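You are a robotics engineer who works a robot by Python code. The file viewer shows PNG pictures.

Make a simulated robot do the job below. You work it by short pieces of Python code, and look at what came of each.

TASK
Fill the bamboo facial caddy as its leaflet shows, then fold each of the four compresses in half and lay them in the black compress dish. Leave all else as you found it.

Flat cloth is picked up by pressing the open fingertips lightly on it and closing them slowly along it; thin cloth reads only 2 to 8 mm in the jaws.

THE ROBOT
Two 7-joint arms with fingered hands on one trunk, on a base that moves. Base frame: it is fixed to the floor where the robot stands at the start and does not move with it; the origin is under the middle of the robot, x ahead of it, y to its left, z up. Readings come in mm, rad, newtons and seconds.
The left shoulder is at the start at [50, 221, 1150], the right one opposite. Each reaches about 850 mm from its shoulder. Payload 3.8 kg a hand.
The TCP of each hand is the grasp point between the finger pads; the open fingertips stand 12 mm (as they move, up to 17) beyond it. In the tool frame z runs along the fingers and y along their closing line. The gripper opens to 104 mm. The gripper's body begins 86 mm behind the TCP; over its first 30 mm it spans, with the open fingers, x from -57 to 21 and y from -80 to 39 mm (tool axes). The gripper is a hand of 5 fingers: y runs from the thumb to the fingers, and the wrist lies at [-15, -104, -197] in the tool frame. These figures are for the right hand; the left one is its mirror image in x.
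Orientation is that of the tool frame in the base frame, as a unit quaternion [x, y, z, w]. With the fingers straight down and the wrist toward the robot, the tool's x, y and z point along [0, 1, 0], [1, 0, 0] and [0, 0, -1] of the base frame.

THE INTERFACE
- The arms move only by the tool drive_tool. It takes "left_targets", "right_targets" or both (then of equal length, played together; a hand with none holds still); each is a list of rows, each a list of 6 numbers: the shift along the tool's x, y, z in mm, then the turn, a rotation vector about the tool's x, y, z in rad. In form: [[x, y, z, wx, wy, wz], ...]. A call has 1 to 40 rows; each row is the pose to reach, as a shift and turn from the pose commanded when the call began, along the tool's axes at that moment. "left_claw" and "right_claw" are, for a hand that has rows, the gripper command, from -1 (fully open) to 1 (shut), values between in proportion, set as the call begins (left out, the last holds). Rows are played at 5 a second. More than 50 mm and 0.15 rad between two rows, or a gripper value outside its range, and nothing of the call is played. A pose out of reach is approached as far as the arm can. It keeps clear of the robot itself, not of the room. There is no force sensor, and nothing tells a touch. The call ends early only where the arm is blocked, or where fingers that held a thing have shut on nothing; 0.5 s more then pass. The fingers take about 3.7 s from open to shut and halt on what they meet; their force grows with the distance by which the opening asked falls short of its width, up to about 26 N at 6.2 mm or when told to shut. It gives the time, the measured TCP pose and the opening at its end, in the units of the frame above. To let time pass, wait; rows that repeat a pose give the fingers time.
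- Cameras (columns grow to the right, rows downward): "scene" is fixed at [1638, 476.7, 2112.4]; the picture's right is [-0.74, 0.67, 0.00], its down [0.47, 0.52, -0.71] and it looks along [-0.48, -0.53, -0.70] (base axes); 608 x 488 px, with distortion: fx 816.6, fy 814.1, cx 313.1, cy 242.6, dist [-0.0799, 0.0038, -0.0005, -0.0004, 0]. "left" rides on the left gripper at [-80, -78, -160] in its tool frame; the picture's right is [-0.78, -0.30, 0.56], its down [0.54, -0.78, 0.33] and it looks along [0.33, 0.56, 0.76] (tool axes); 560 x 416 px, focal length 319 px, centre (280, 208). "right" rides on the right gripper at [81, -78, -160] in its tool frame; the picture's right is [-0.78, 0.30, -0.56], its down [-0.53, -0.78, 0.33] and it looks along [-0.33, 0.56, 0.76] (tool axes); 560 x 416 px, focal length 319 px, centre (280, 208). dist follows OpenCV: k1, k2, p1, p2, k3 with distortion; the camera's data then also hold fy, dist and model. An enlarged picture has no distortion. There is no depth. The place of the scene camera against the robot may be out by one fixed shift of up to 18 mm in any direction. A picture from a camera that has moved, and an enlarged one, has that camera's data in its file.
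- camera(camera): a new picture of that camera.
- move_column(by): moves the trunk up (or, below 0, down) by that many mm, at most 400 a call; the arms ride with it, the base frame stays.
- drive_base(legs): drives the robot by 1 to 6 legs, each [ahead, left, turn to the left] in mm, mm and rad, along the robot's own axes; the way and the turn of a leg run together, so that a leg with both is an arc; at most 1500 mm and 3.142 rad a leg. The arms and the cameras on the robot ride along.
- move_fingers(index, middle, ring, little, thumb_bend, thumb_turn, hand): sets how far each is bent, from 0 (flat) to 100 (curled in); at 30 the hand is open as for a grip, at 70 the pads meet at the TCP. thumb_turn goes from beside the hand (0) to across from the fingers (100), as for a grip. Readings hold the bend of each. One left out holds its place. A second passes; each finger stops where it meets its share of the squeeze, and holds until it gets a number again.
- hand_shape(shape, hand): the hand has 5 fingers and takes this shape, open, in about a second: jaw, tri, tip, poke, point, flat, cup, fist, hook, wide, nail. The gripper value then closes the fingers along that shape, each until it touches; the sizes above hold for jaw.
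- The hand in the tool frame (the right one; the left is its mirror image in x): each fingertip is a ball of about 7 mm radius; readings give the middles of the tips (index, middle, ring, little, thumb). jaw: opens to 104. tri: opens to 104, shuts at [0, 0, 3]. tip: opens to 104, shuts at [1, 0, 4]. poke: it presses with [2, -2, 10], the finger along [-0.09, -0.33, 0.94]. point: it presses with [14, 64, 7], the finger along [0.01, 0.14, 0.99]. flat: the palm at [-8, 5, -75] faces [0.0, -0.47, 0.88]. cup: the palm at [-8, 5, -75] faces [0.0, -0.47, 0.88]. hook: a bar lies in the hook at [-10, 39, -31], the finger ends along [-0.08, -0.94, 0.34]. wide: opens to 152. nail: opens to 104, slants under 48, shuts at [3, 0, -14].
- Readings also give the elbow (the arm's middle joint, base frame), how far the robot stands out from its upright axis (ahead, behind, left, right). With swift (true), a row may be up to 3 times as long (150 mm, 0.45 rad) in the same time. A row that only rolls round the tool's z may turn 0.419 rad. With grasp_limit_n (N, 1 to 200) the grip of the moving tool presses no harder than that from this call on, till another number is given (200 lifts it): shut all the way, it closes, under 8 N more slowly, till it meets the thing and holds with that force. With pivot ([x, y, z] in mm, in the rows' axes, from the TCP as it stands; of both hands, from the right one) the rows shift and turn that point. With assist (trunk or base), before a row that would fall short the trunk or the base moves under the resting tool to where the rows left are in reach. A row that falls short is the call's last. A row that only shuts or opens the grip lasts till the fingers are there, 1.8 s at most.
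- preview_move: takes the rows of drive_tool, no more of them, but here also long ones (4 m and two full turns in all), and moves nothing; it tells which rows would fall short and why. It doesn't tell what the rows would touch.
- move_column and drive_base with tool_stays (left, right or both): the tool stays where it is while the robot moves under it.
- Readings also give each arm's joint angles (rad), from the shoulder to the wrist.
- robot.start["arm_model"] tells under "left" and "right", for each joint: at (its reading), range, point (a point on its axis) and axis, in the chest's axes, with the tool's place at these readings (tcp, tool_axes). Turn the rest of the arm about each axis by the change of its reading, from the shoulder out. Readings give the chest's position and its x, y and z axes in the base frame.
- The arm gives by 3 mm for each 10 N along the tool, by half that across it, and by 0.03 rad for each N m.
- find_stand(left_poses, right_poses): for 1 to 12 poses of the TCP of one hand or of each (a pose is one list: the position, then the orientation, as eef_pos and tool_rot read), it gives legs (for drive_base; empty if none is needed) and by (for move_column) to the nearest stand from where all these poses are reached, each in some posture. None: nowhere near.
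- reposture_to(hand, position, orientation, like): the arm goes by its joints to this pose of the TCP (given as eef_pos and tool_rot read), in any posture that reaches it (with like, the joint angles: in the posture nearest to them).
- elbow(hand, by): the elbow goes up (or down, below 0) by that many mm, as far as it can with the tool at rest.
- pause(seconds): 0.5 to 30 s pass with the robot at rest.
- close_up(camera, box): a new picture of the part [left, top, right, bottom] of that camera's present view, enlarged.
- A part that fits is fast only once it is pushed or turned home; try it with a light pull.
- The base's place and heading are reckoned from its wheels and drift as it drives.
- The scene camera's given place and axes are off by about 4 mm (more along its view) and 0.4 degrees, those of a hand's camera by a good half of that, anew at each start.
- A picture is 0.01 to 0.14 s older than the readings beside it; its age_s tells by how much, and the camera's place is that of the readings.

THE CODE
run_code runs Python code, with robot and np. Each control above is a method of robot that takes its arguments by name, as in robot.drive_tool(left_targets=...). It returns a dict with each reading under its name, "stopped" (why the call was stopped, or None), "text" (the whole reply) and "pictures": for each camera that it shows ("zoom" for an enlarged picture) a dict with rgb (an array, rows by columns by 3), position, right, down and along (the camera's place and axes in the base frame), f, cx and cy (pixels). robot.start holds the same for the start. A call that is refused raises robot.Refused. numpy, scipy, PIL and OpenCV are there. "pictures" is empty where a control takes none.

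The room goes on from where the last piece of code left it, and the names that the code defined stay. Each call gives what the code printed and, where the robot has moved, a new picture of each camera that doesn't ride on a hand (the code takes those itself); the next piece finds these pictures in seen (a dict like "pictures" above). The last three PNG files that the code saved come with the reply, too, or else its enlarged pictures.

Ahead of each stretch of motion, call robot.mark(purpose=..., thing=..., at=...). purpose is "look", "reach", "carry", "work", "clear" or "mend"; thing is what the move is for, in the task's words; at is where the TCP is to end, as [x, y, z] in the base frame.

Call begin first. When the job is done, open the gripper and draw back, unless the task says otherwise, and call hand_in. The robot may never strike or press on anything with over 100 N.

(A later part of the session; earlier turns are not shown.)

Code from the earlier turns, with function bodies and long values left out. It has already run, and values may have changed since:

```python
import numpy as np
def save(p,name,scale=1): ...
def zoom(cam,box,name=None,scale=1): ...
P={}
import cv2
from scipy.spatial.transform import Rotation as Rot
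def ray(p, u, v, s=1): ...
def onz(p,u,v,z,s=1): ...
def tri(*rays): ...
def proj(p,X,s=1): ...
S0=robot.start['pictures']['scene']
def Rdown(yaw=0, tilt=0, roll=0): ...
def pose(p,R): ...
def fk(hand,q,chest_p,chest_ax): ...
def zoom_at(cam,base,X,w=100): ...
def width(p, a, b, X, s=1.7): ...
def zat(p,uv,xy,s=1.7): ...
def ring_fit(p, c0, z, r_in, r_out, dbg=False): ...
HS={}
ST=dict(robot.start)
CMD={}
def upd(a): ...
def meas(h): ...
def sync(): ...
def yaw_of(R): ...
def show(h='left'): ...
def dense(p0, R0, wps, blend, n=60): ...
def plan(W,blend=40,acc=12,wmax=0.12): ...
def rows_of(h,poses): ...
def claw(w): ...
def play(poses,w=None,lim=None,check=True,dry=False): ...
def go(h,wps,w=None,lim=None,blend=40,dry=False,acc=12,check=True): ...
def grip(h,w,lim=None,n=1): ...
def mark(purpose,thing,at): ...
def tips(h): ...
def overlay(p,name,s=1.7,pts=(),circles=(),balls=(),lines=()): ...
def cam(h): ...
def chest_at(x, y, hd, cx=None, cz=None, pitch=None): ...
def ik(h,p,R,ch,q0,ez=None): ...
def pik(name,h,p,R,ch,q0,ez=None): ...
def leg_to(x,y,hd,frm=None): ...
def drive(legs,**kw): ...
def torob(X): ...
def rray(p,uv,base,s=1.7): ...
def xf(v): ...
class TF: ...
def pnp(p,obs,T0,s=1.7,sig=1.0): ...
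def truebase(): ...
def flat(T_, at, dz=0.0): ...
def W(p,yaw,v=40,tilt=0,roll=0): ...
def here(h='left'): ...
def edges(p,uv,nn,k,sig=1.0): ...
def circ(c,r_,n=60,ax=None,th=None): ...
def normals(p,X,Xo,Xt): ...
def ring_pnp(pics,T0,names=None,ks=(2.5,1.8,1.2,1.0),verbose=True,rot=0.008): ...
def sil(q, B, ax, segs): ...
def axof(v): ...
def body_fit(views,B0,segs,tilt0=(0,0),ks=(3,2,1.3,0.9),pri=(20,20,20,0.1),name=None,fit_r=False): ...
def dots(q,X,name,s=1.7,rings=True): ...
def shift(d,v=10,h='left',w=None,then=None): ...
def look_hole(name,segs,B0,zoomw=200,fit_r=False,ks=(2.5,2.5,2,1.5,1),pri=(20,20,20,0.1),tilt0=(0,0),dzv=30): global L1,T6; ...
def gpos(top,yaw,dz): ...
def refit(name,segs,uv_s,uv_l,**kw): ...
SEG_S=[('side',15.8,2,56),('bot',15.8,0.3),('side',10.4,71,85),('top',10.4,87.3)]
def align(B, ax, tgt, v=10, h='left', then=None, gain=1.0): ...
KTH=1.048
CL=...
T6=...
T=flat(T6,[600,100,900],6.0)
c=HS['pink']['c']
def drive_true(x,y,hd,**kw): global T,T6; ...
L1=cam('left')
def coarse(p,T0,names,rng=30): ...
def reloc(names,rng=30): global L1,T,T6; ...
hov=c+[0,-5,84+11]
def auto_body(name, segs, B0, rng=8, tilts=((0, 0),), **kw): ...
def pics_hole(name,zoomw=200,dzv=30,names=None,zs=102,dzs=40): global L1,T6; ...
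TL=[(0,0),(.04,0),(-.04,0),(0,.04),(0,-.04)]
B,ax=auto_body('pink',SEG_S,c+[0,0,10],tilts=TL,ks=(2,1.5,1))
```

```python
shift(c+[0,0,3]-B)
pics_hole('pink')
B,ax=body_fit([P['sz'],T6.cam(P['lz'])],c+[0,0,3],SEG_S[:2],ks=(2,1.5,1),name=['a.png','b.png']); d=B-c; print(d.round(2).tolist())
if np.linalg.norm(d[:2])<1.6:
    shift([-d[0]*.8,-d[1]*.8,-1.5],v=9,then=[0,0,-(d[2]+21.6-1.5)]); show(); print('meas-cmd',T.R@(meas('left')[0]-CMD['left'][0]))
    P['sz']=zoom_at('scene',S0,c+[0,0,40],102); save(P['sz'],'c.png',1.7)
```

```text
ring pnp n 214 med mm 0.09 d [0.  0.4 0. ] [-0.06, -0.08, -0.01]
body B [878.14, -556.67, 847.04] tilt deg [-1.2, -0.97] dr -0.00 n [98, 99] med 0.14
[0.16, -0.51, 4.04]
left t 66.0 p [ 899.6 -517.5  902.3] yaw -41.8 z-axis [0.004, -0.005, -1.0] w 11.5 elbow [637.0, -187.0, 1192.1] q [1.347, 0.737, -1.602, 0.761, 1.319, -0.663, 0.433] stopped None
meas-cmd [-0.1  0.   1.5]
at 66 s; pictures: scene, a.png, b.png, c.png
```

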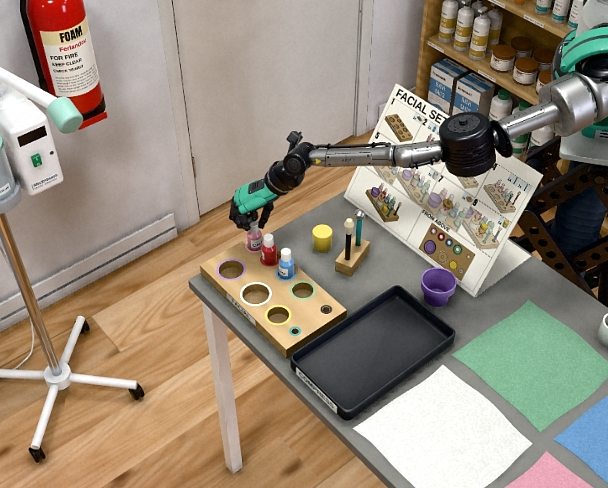

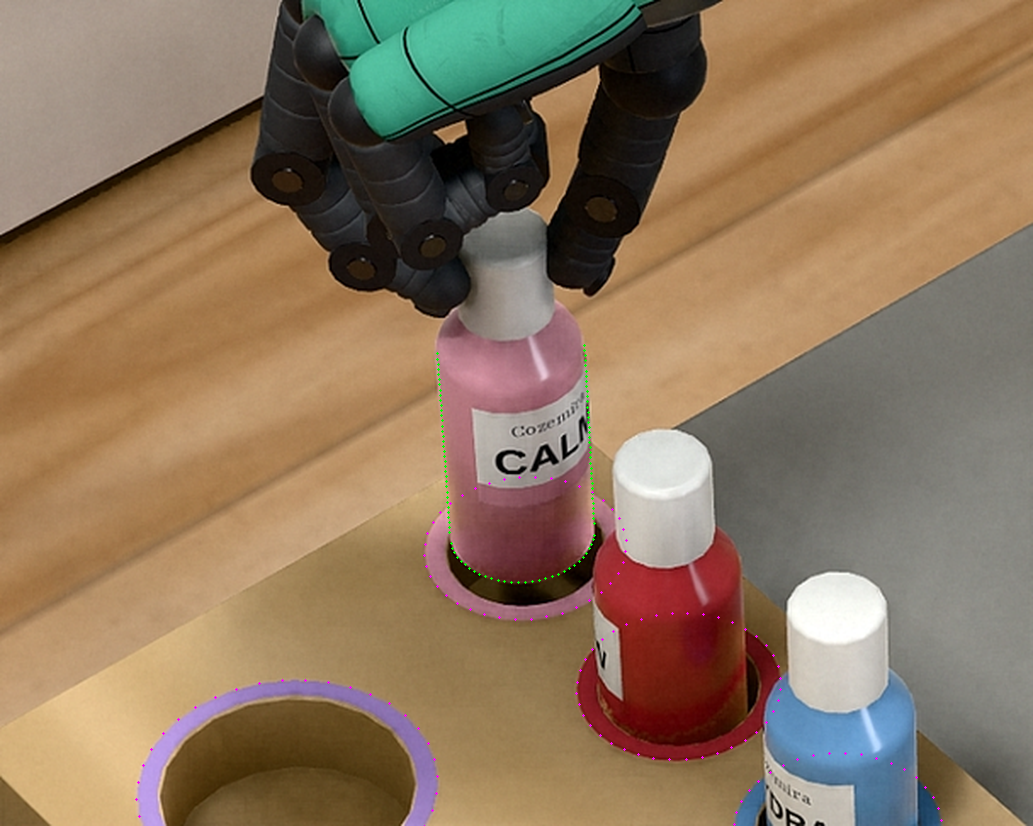

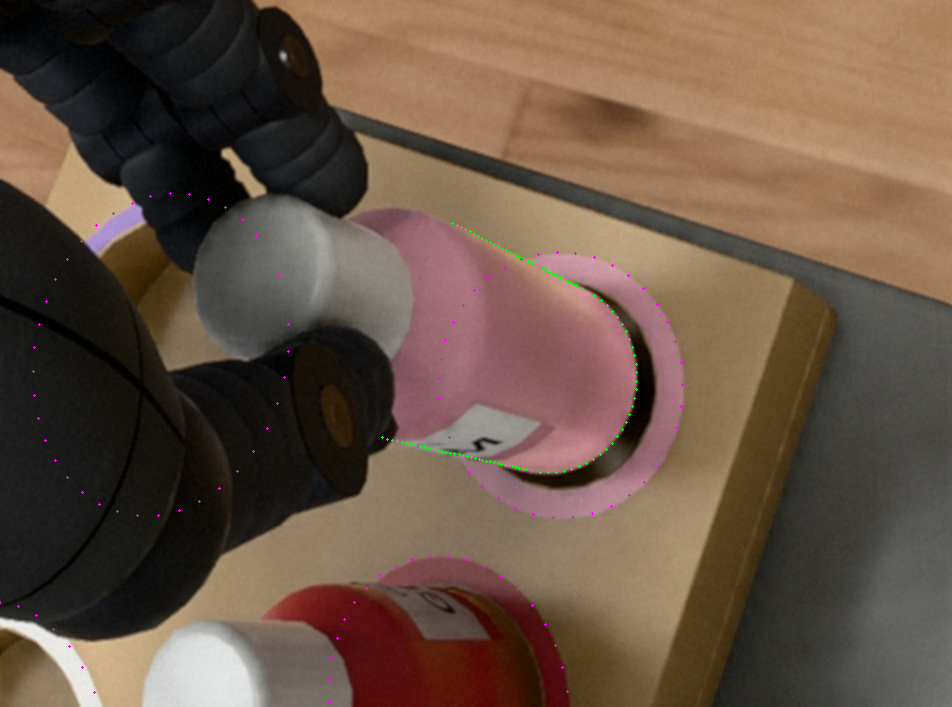

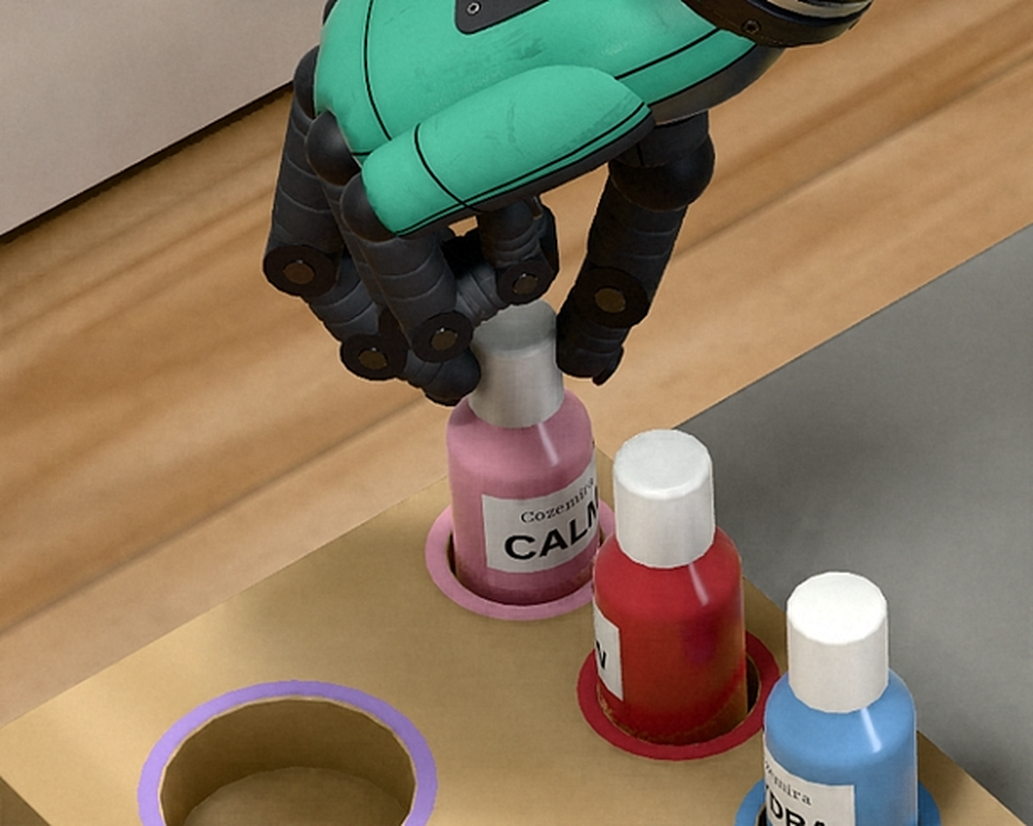

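```python
tp=np.array(ST['left_eef_pos'])
mark('clear','pink bottle',tp+[0,0,90])
grip('left',38)
go('left',[W([c[0]+1,c[1]-4,955],-45,25),W([840,-440,1020],-55)],w=50,blend=25); show()
mark('reach','green toner bottle',[503,223,915])
drive_true(110,-205,-5); show()
L1=cam('left'); overlay(T.cam(L1),'a.png',pts=list(CL.values()))
P['sz']=zoom_at('scene',S0,[880,-500,870],120); save(P['sz'],'b.png',1.7)
```

```text
left t 69.8 p [ 856.2 -401.5 1014.6] yaw -51.9 z-axis [0.001, 0.003, -1.0] w 46.2 elbow [649.0, -22.1, 1245.2] q [1.518, 1.333, -1.573, 1.524, 1.34, -0.857, 0.351] stopped None
base [109.0, -207.1, -0.091] stands [620.0, 380.0, 550.0, 540.0] chest [97.6, -205.9, 1256.4] stopped None
true base guess [np.float64(104.0), np.float64(-206.2), np.float64(-5.9)]
left t 72.6 p [ 704.3  199.2 1014.1] yaw -1.0 z-axis [0.004, -0.001, -1.0] w 46.2 elbow [277.1, 277.9, 1245.0] q [1.513, 1.337, -1.573, 1.527, 1.342, -0.845, 0.351] stopped None
at 73 s; pictures: scene, a.png, b.png
```

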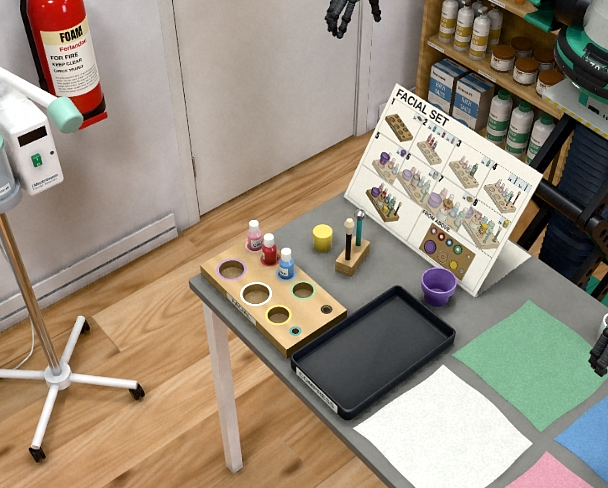

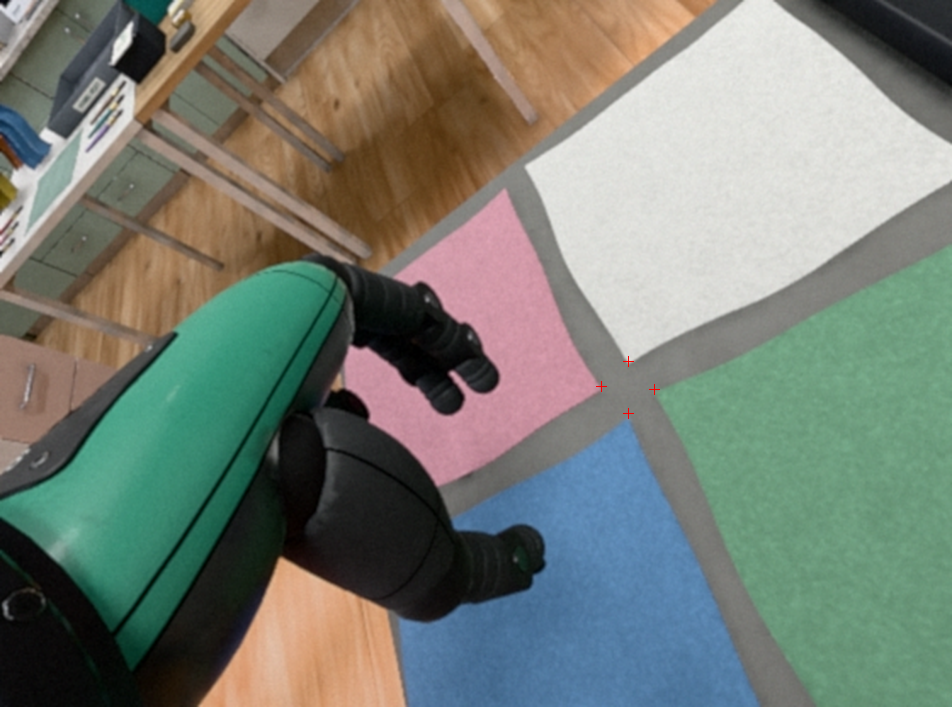

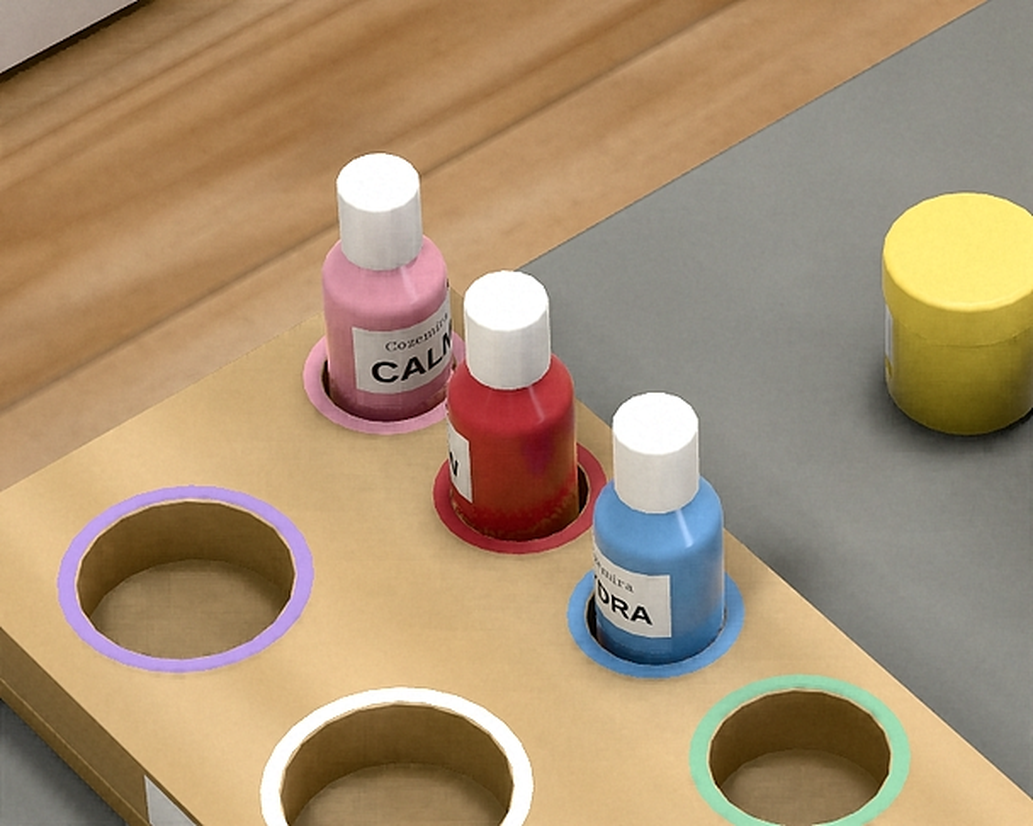

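```python
CL['w4']=[1047.5,146,814];CL['p2']=[1042.9,172.7,814]
T6=pnp(L1,[(CL['g3'],(656,391)),(CL['w3'],(628,363)),(CL['b'],(629,419)),(CL['p'],(602,390)),(CL['w4'],(524,165)),(CL['p2'],(506,189))],T)
T=flat(T6,[600,200,900],6.0); print(truebase())
Bt=onz(P['l_b'],325,590,807,1.7); print(Bt,zat(P['l_b'],(135,612),Bt))
tn=np.array([505,222,925.])
go('left',[W(tn+[40,-3,90],-5),W(tn+[0,-2,40],-5,25)],blend=30); show()
L1=cam('left'); P['lz']=zoom_at('left',T.cam(L1),tn-[0,0,35],220)
overlay(T.cam(P['lz']),'b.png',circles=[(tn,10.3),(np.r_[tn[:2],813],21)],balls=[(T(t),7) for t in tips('left')])
save(L1,'a.png',1.7)
```

```text
pnp res px [-0.5, 0.9, 0.8, 0.4, -0.1, -1.1, 0.1, -0.2, 0.5, 0.9, -0.8, -0.9] d [ 4.1 -1.5 -3.6] [0.32, 0.06, -0.01]
[np.float64(110.0), np.float64(-210.3), np.float64(-5.6)]
[504.8 226.7 807. ] [503.  227.2 894.3]
left t 74.9 p [501.1 226.1 959.2] yaw -4.5 z-axis [-0.001, 0.001, -1.0] w 46.2 elbow [93.1, 296.0, 1271.0] q [1.396, 1.986, -1.721, 2.133, 1.272, -0.599, 0.288] stopped None
at 75 s; pictures: scene, b.png, a.png
```

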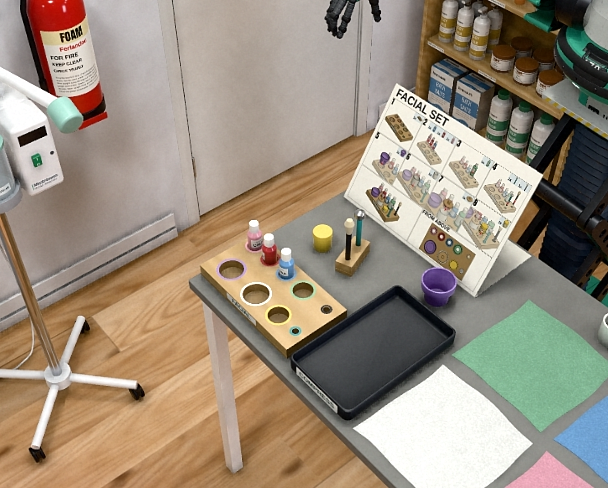

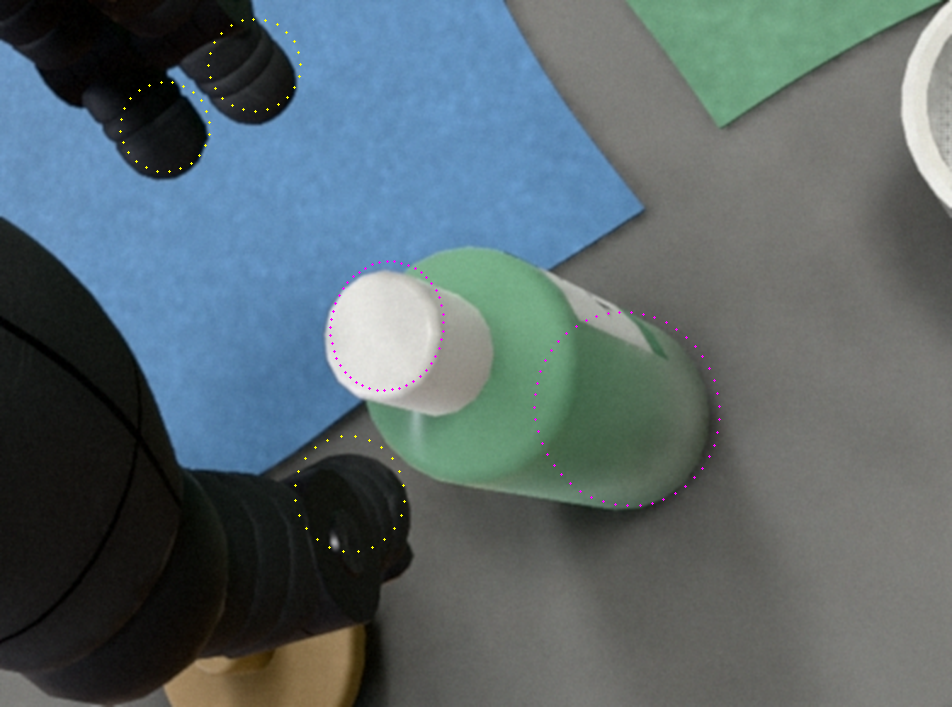

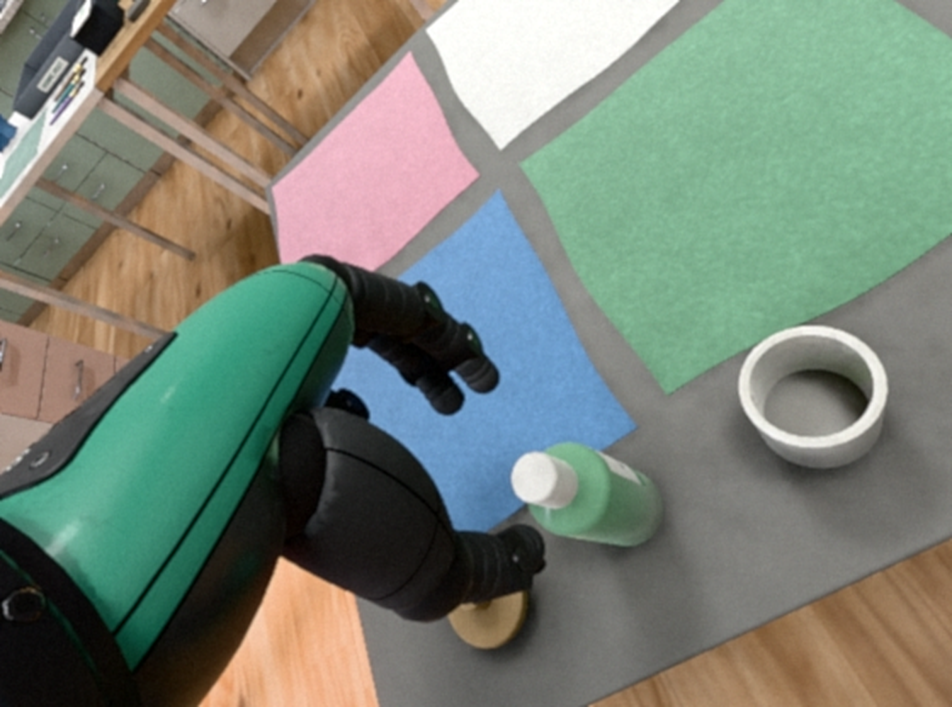

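```python
q=T.cam(P['lz']); qL=T.cam(L1)
Bb,axb=body_fit([q],[505,223,815],[('side',20.8,2,72),('bot',20.8,0.3)],pri=(20,20,0.5,0.002),name=['b.png'],fit_r=True)
top=zat(q,(384,333),Bb); print('top',top,width(q,(388,270),(380,397),top))
CL['g4']=onz(qL,668,393,814,1.7);CL['b2']=onz(qL,636,427,814,1.7);CL['p3']=onz(qL,271,188,814,1.7)
print(CL['g4'],CL['b2'],CL['p3'],'table left edge',onz(qL,378,700,813,1.7),onz(qL,355,595,813,1.7),'near edge',onz(qL,600,700,813,1.7),onz(qL,950,540,813,1.7))
for z in (855,865,875): 
    X=onz(qL,813,386,z,1.7); print('jar top',X,width(qL,(739,386),(887,386),X))
print('jar bottom',onz(qL,820,411,814,1.7),'lid',onz(qL,489,607,821,1.7))
L_toner=qL
```

```text
body B [505.3, 224.25, 815.0] tilt deg [-0.98, -0.89] dr 0.18 n [130] med 0.05
top [505.4 224.1 921.8] 20.4
[546.9 167.9 814. ] [540.7 194.3 814. ] [1071.9  414.2  814. ] table left edge [485.3 434.8 813. ] [554.8 433.5 813. ] near edge [429.8 288.4 813. ] [423.7 110.6 813. ]
jar top [495.1 113.3 855. ] 55.3
jar top [492.3 114.5 865. ] 53.3
jar top [489.5 115.8 875. ] 51.2
jar bottom [494.5 113.7 814. ] lid [496.3 326.5 821. ]
at 75 s; pictures: b.png
```

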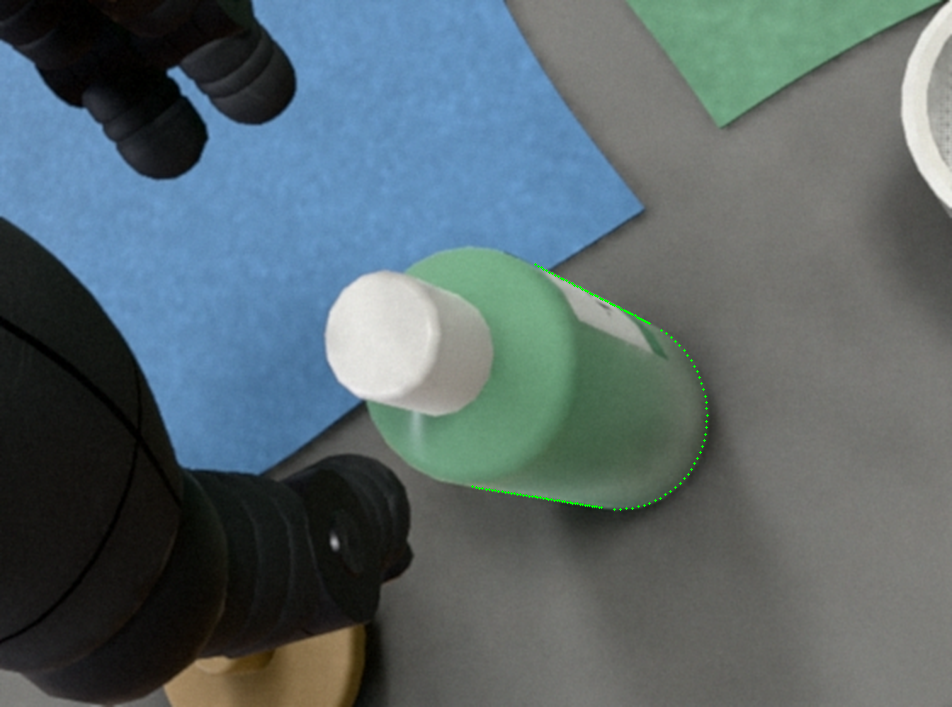

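```python
g=gpos([505.0,223.9,922],-5,-4)
go('left',[W(g,-5,14)]); grip('left',0,lim=15); show(); print(ST['left_fingertips'])
c=HS['green']['c']
mark('carry','green toner bottle',T.inv()(c+[0,0,84]))
go('left',[W(g+[0,0,50],-5,25),W([690,265,1040],8)],blend=40); show()
L1=cam('left'); save(L1,'a.png',1.7)
tb=truebase(); d=Rot.from_euler('z',-tb[2],degrees=True).apply(T(ST['left_eef_pos'])-[tb[0],tb[1],0]); print(d,Rot.from_euler('z',-59,degrees=True).apply(d)+[168,-205,0])
```

```text
left t 78.5 p [503.6 228.2 912.2] yaw -4.6 z-axis [-0.004, 0.002, -1.0] w 10.1 elbow [114.0, 301.1, 1262.9] q [1.388, 1.906, -1.847, 2.056, 1.148, -0.48, 0.372] stopped None
[[-9.2, 13.0, 5.6], [9.0, 14.0, 3.6], [24.7, -7.0, -59.4], [35.1, -7.9, -65.8], [1.5, -14.5, 3.4]]
left t 80.9 p [ 686.6  271.8 1034.2] yaw 8.4 z-axis [-0.0, 0.003, -1.0] w 9.1 elbow [252.1, 287.9, 1248.1] q [1.471, 1.429, -1.471, 1.484, 1.332, -0.911, 0.368] stopped None
[ 531.5  529.6 1040.2] [ 895.7 -387.9 1040.2]
at 81 s; pictures: scene, a.png
```

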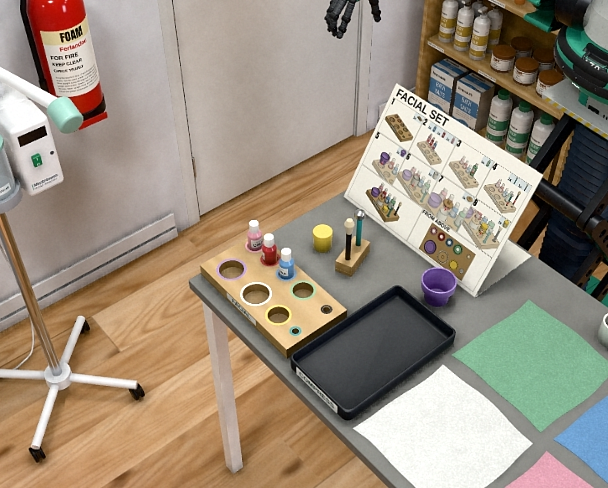

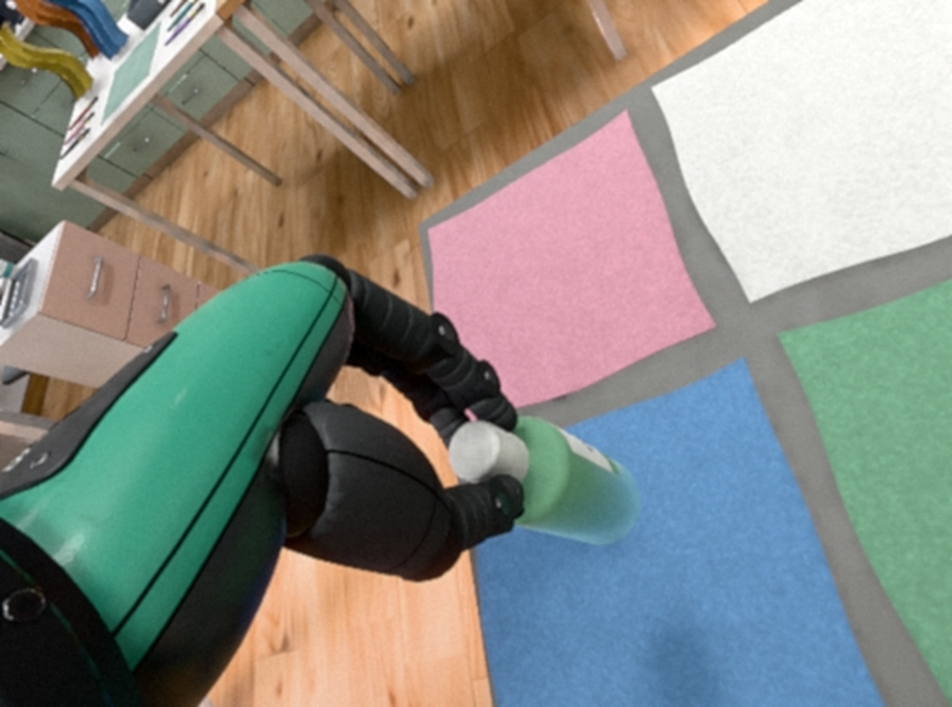

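```python
drive_true(170,-208,-59); show()
reloc(['pink','purple','white','green','yellow','blue','red'])
```

```text
base [173.1, -205.7, -0.996] stands [580.0, 340.0, 590.0, 540.0] chest [163.8, -190.6, 1256.5] stopped None
true base guess [np.float64(174.1), np.float64(-210.7), np.float64(-59.9)]
left t 83.9 p [ 903.2 -358.8 1034.2] yaw -43.5 z-axis [-0.001, -0.003, -1.0] w 9.1 elbow [648.0, -7.2, 1248.1] q [1.47, 1.431, -1.471, 1.482, 1.34, -0.906, 0.367] stopped None
coarse [11.1 -6.   7.5]
ring pnp n 312 med mm 0.15 d [11.5 -1.7  8.6] [-0.19, 0.55, 2.02]
[np.float64(169.6), np.float64(-200.1), np.float64(-60.1)]
at 84 s; pictures: scene, c.png
```

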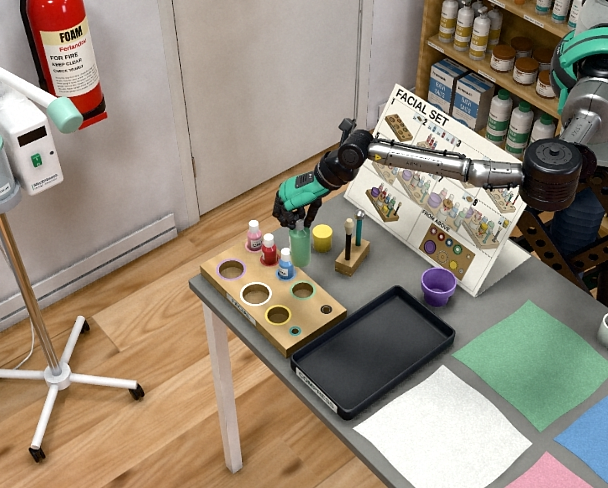

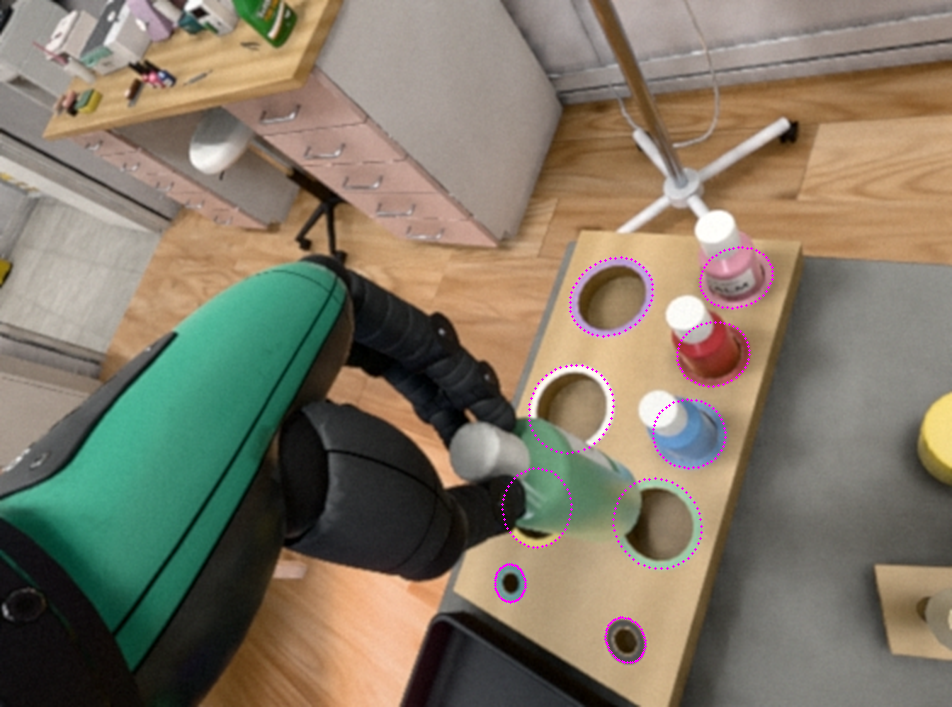

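```python
go('left',[W(c+[0,-4,105+12],-45,22)]); show()
SEG_T=[('side',20.9,2,72),('bot',20.9,0.3)]
pics_hole('green',zoomw=220,dzv=35,dzs=50)
B,ax=auto_body('green',SEG_T,c+[0,0,11],tilts=TL,ks=(2,1.5,1))
```

```text
left t 85.8 p [ 900.9 -358.2  953.9] yaw -42.2 z-axis [-0.003, -0.003, -1.0] w 9.1 elbow [649.9, -15.1, 1233.1] q [1.325, 1.395, -1.529, 1.449, 1.267, -0.717, 0.471] stopped None
ring pnp n 509 med mm 0.14 d [-1.2 -0.2 -1.7] [0.1, -0.05, -0.46]
coarse body 14.4 [ 887.5 -388.2  854. ] (0, -0.04)
body B [887.26, -388.21, 853.29] tilt deg [0.76, -1.66] dr -0.00 n [133, 130] med 0.09
off [-0.28, -1.98, 10.29] in hand [  -3.2    3.5 -106.6]
at 86 s; pictures: scene, a.png, b.png
```

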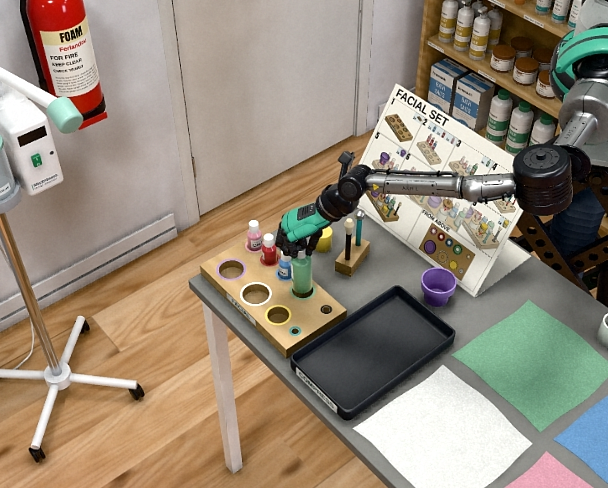

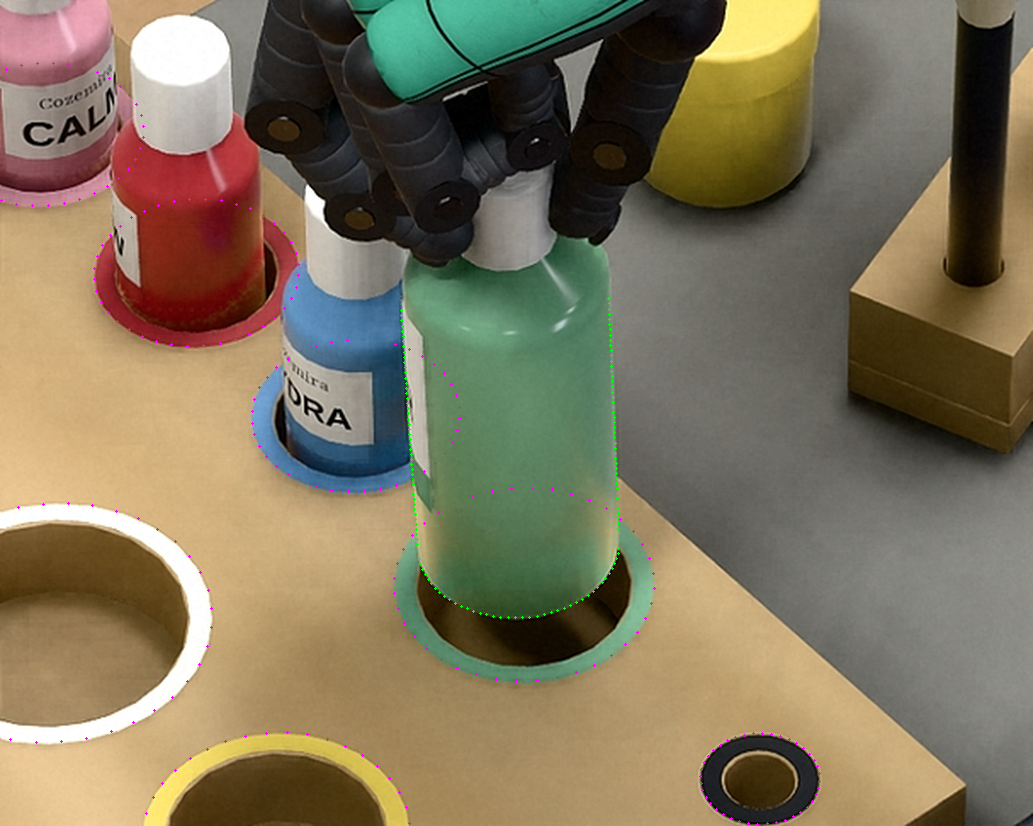

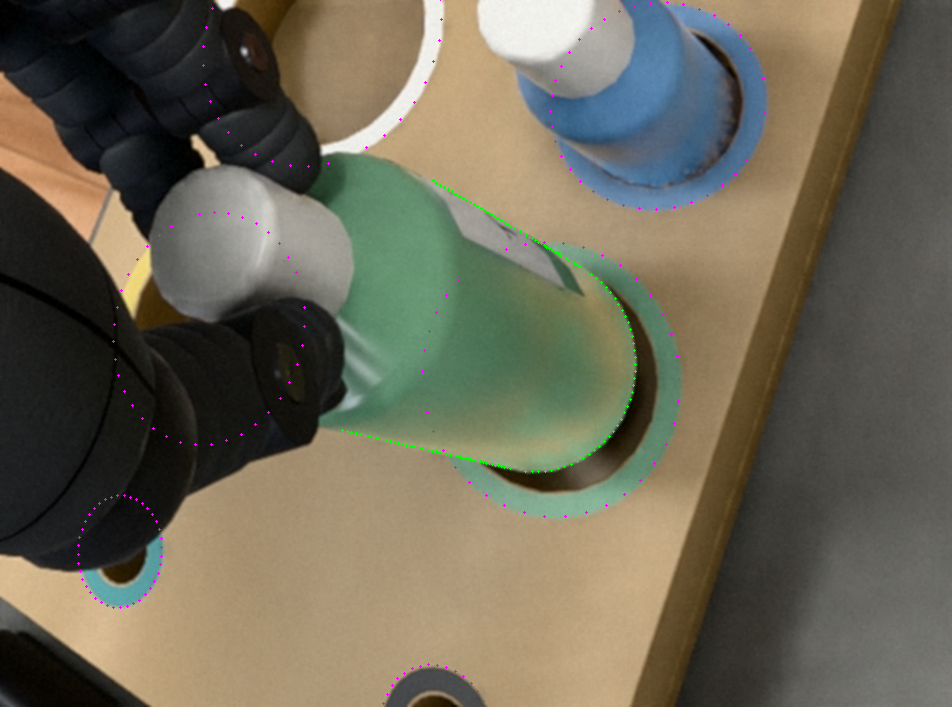

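```python
def settle(name,segs,B,ax,gain=0.8,depth=21.6,tol=1.7,zoomw=200,dzv=30,dzs=40,above=3.0,names=None):
    c=HS[name]['c']
    align(B,ax,c+[0,0,above],gain=gain)
    pics_hole(name,zoomw=zoomw,dzv=dzv,dzs=dzs,names=names)
    B,ax=body_fit([P['sz'],T6.cam(P['lz'])],c+[0,0,above+.5],segs,ks=(2,1.5,1),name=['a.png','b.png']); d=B-c; print('off',d.round(2).tolist())
    if np.linalg.norm(d[:2])<tol and 1<d[2]<6:
        shift([-d[0]*.8,-d[1]*.8,-1.2],v=9,then=[0,0,-(d[2]+depth-1.2)]); show(); print('meas-cmd',T.R@(meas('left')[0]-CMD['left'][0]))
        P['sz2']=zoom_at('scene',S0,c+[0,0,dzs],102); save(P['sz2'],'c.png',1.7)
    else: print('NOT LOWERED')
    return B,ax
B,ax=settle('green',SEG_T,B,ax,zoomw=220,dzv=35,dzs=50)
```

```text
ring pnp n 496 med mm 0.13 d [0.3 0.2 0.1] [-0.0, -0.08, 0.06]
body B [888.89, -385.75, 847.17] tilt deg [-0.54, -0.3] dr 0.00 n [133, 134] med 0.11
off [1.35, 0.48, 4.17]
left t 87.7 p [ 898.8 -354.5  922.7] yaw -41.8 z-axis [0.014, -0.027, -1.0] w 9.8 elbow [650.0, -13.9, 1226.9] q [1.258, 1.391, -1.553, 1.447, 1.208, -0.607, 0.546] stopped None
meas-cmd [ 0.7 -1.   1.7]
at 88 s; pictures: scene, a.png, b.png, c.png
```

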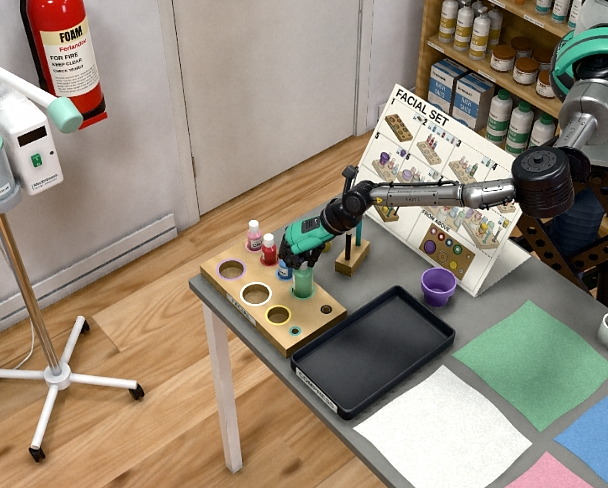

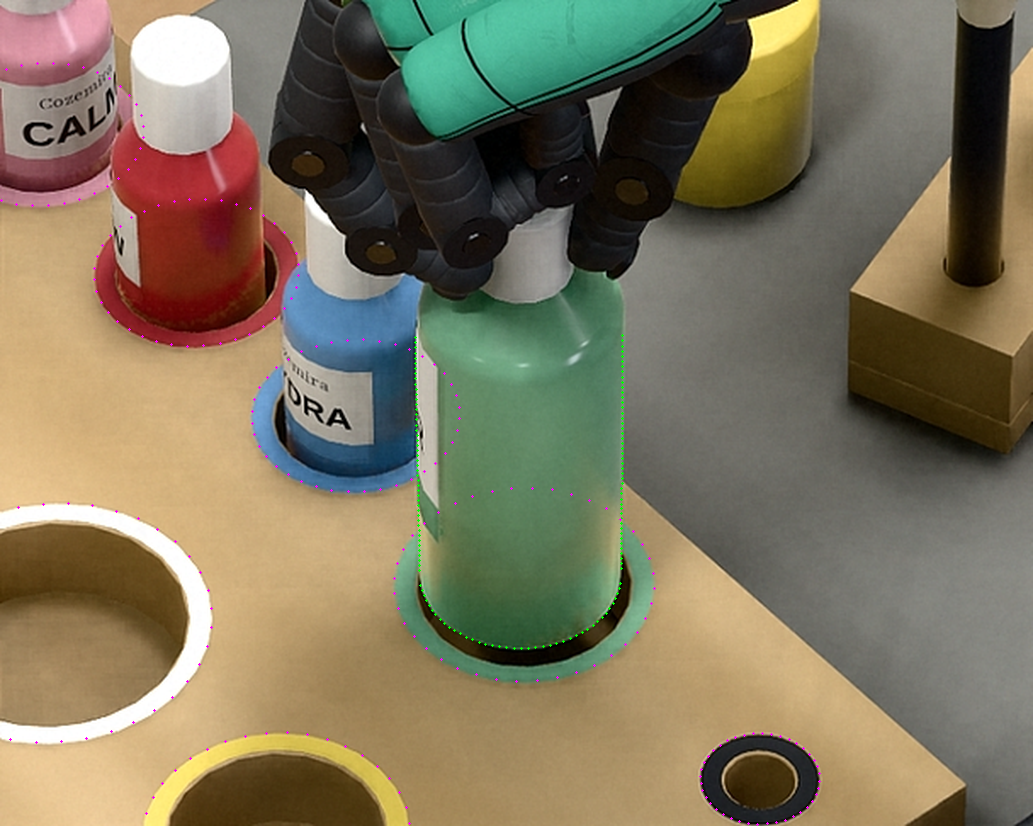

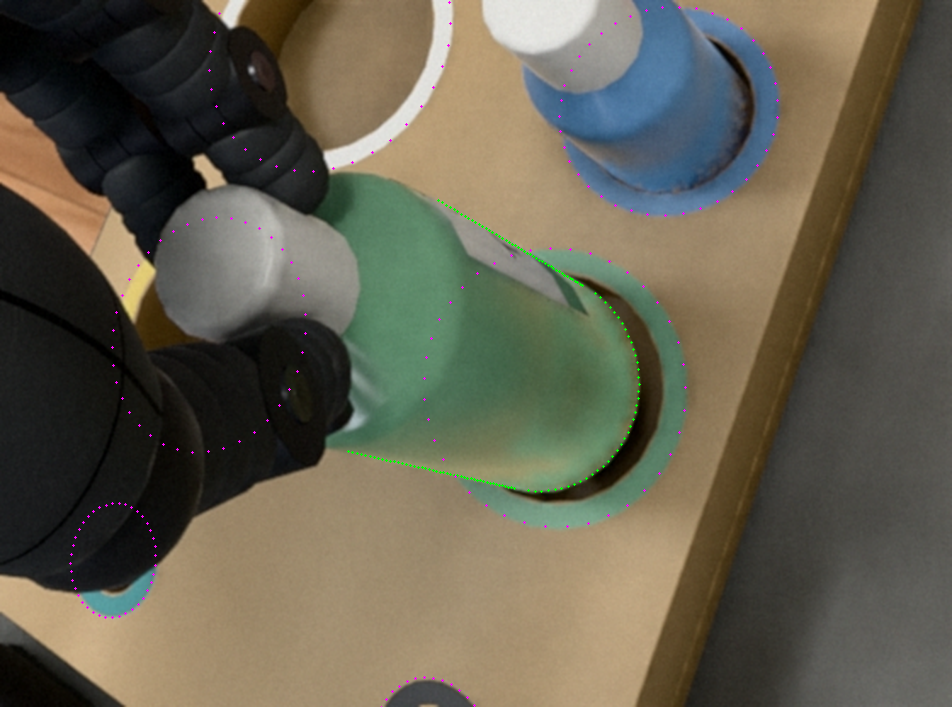

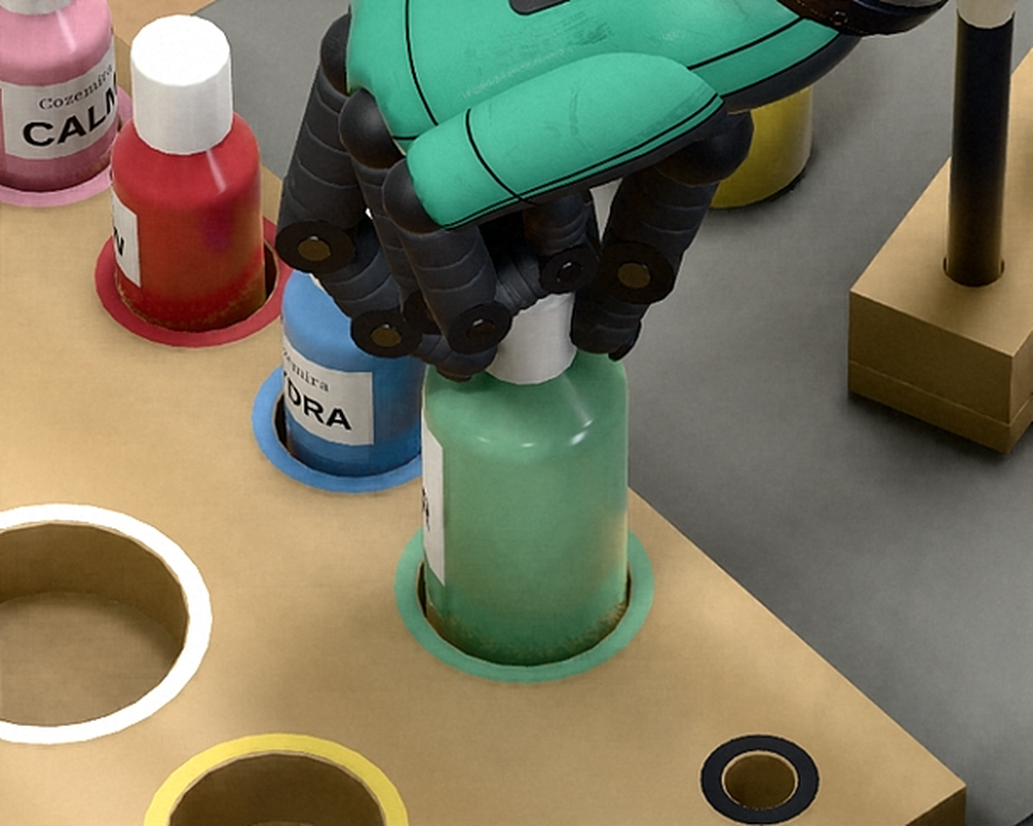

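```python
tp=np.array(ST['left_eef_pos']); T=flat(T6,tp,6.0)
mark('clear','green toner bottle',tp+[0,0,60])
grip('left',40)
br=np.array([754.5,-389.5,957.5])
mark('reach','brush',T.inv()(br-[0,0,14]))
go('left',[W([c[0]+1,c[1]-3,1000],-45,25),W(br+[18,-2,48],-45),W(br+[1,-2.3,25],-45,20)],w=46,blend=25); show()
L1=cam('left'); P['lz']=zoom_at('left',T.cam(L1),br-[0,0,45],220)
overlay(T.cam(P['lz']),'b.png',circles=[(br,6),(br-[0,0,12.5],10.7),([754.8,-389.8,843],7),([707,-406,934],12),([707.2,-406.2,843],7)],balls=[(T(t),7) for t in tips('left')])
P['sz']=zoom_at('scene',S0,br-[0,0,30],130); overlay(P['sz'],'a.png',balls=[(T(t),7) for t in tips('left')])
```

```text
left t 91.9 p [ 767.1 -365.7  977.3] yaw -42.2 z-axis [-0.002, -0.001, -1.0] w 45.1 elbow [633.1, 30.0, 1248.1] q [1.272, 1.567, -1.466, 2.012, 0.942, -0.908, 0.948] stopped None
at 92 s; pictures: scene, b.png, a.png
```

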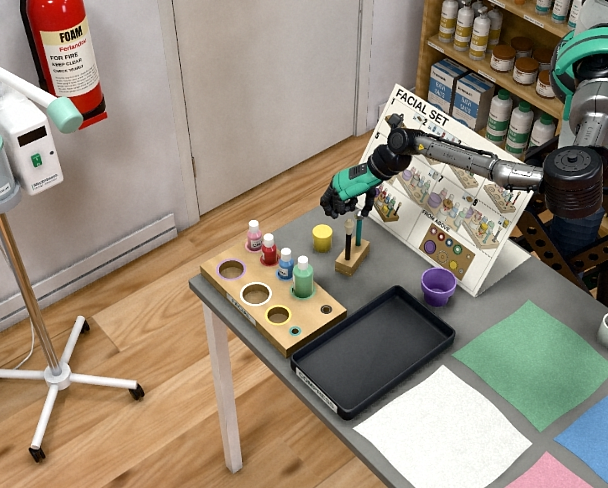

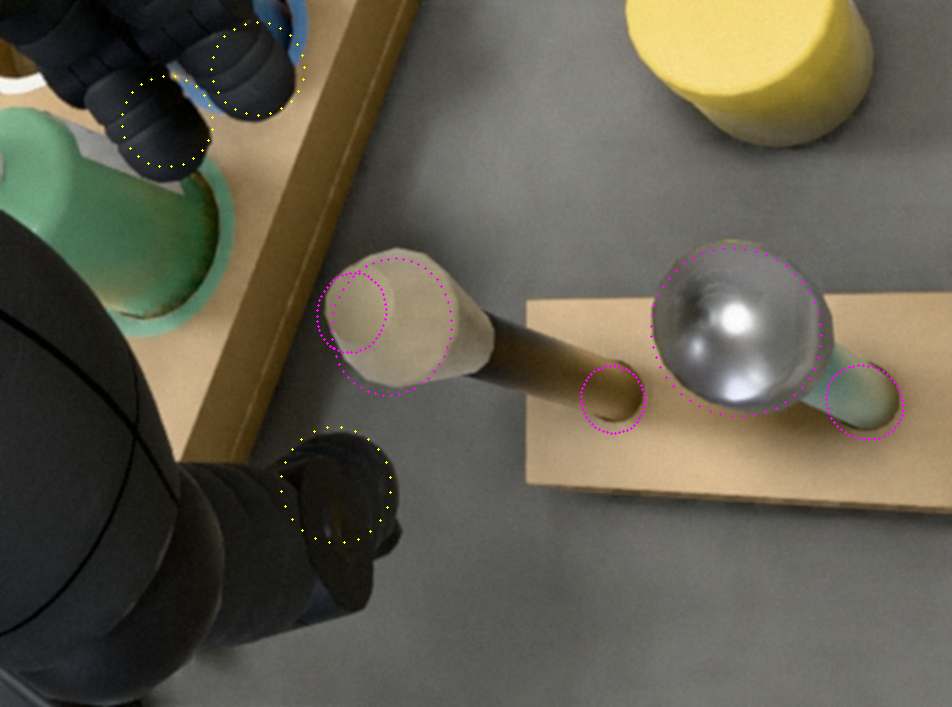

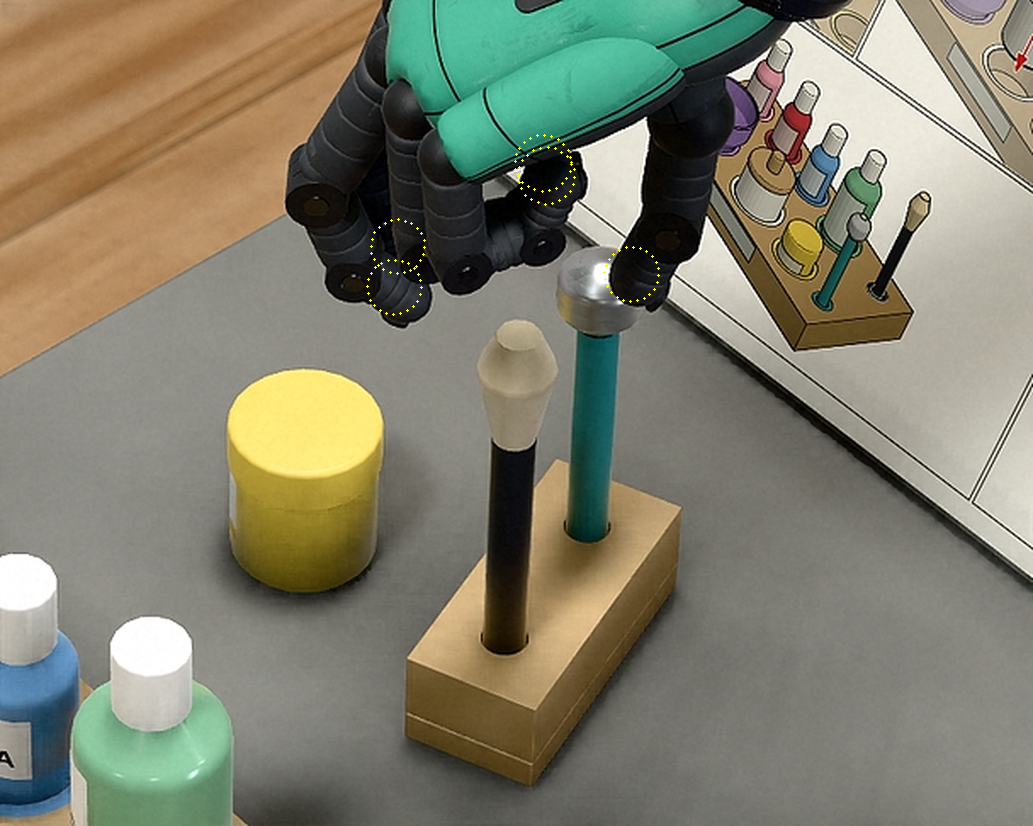

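```python
q=T.cam(P['lz']); t0=onz(q,396,318,945,1.7); print(t0)
g=gpos([t0[0],t0[1],940],-45,0)
go('left',[W(g,-45,14)],w=40); grip('left',0,lim=10); show(); print(ST['left_fingertips'])
P['sz']=zoom_at('scene',S0,br-[0,0,50],110); save(P['sz'],'a.png',1.7)
L1=cam('left'); P['lz']=zoom_at('left',T.cam(L1),br-[0,0,55],220); save(P['lz'],'b.png',1.7)
```

```text
[ 753.9 -391.   945. ]
left t 95.2 p [ 766.8 -367.4  934.8] yaw -42.2 z-axis [-0.002, -0.001, -1.0] w 10.4 elbow [637.1, 19.0, 1239.0] q [1.201, 1.52, -1.508, 1.965, 0.836, -0.827, 1.03] stopped None
[[-8.3, 11.0, 3.6], [8.5, 10.0, 3.8], [25.1, -8.1, -58.7], [36.8, -8.1, -65.1], [-0.4, -16.5, 3.1]]
at 95 s; pictures: scene, a.png, b.png
```

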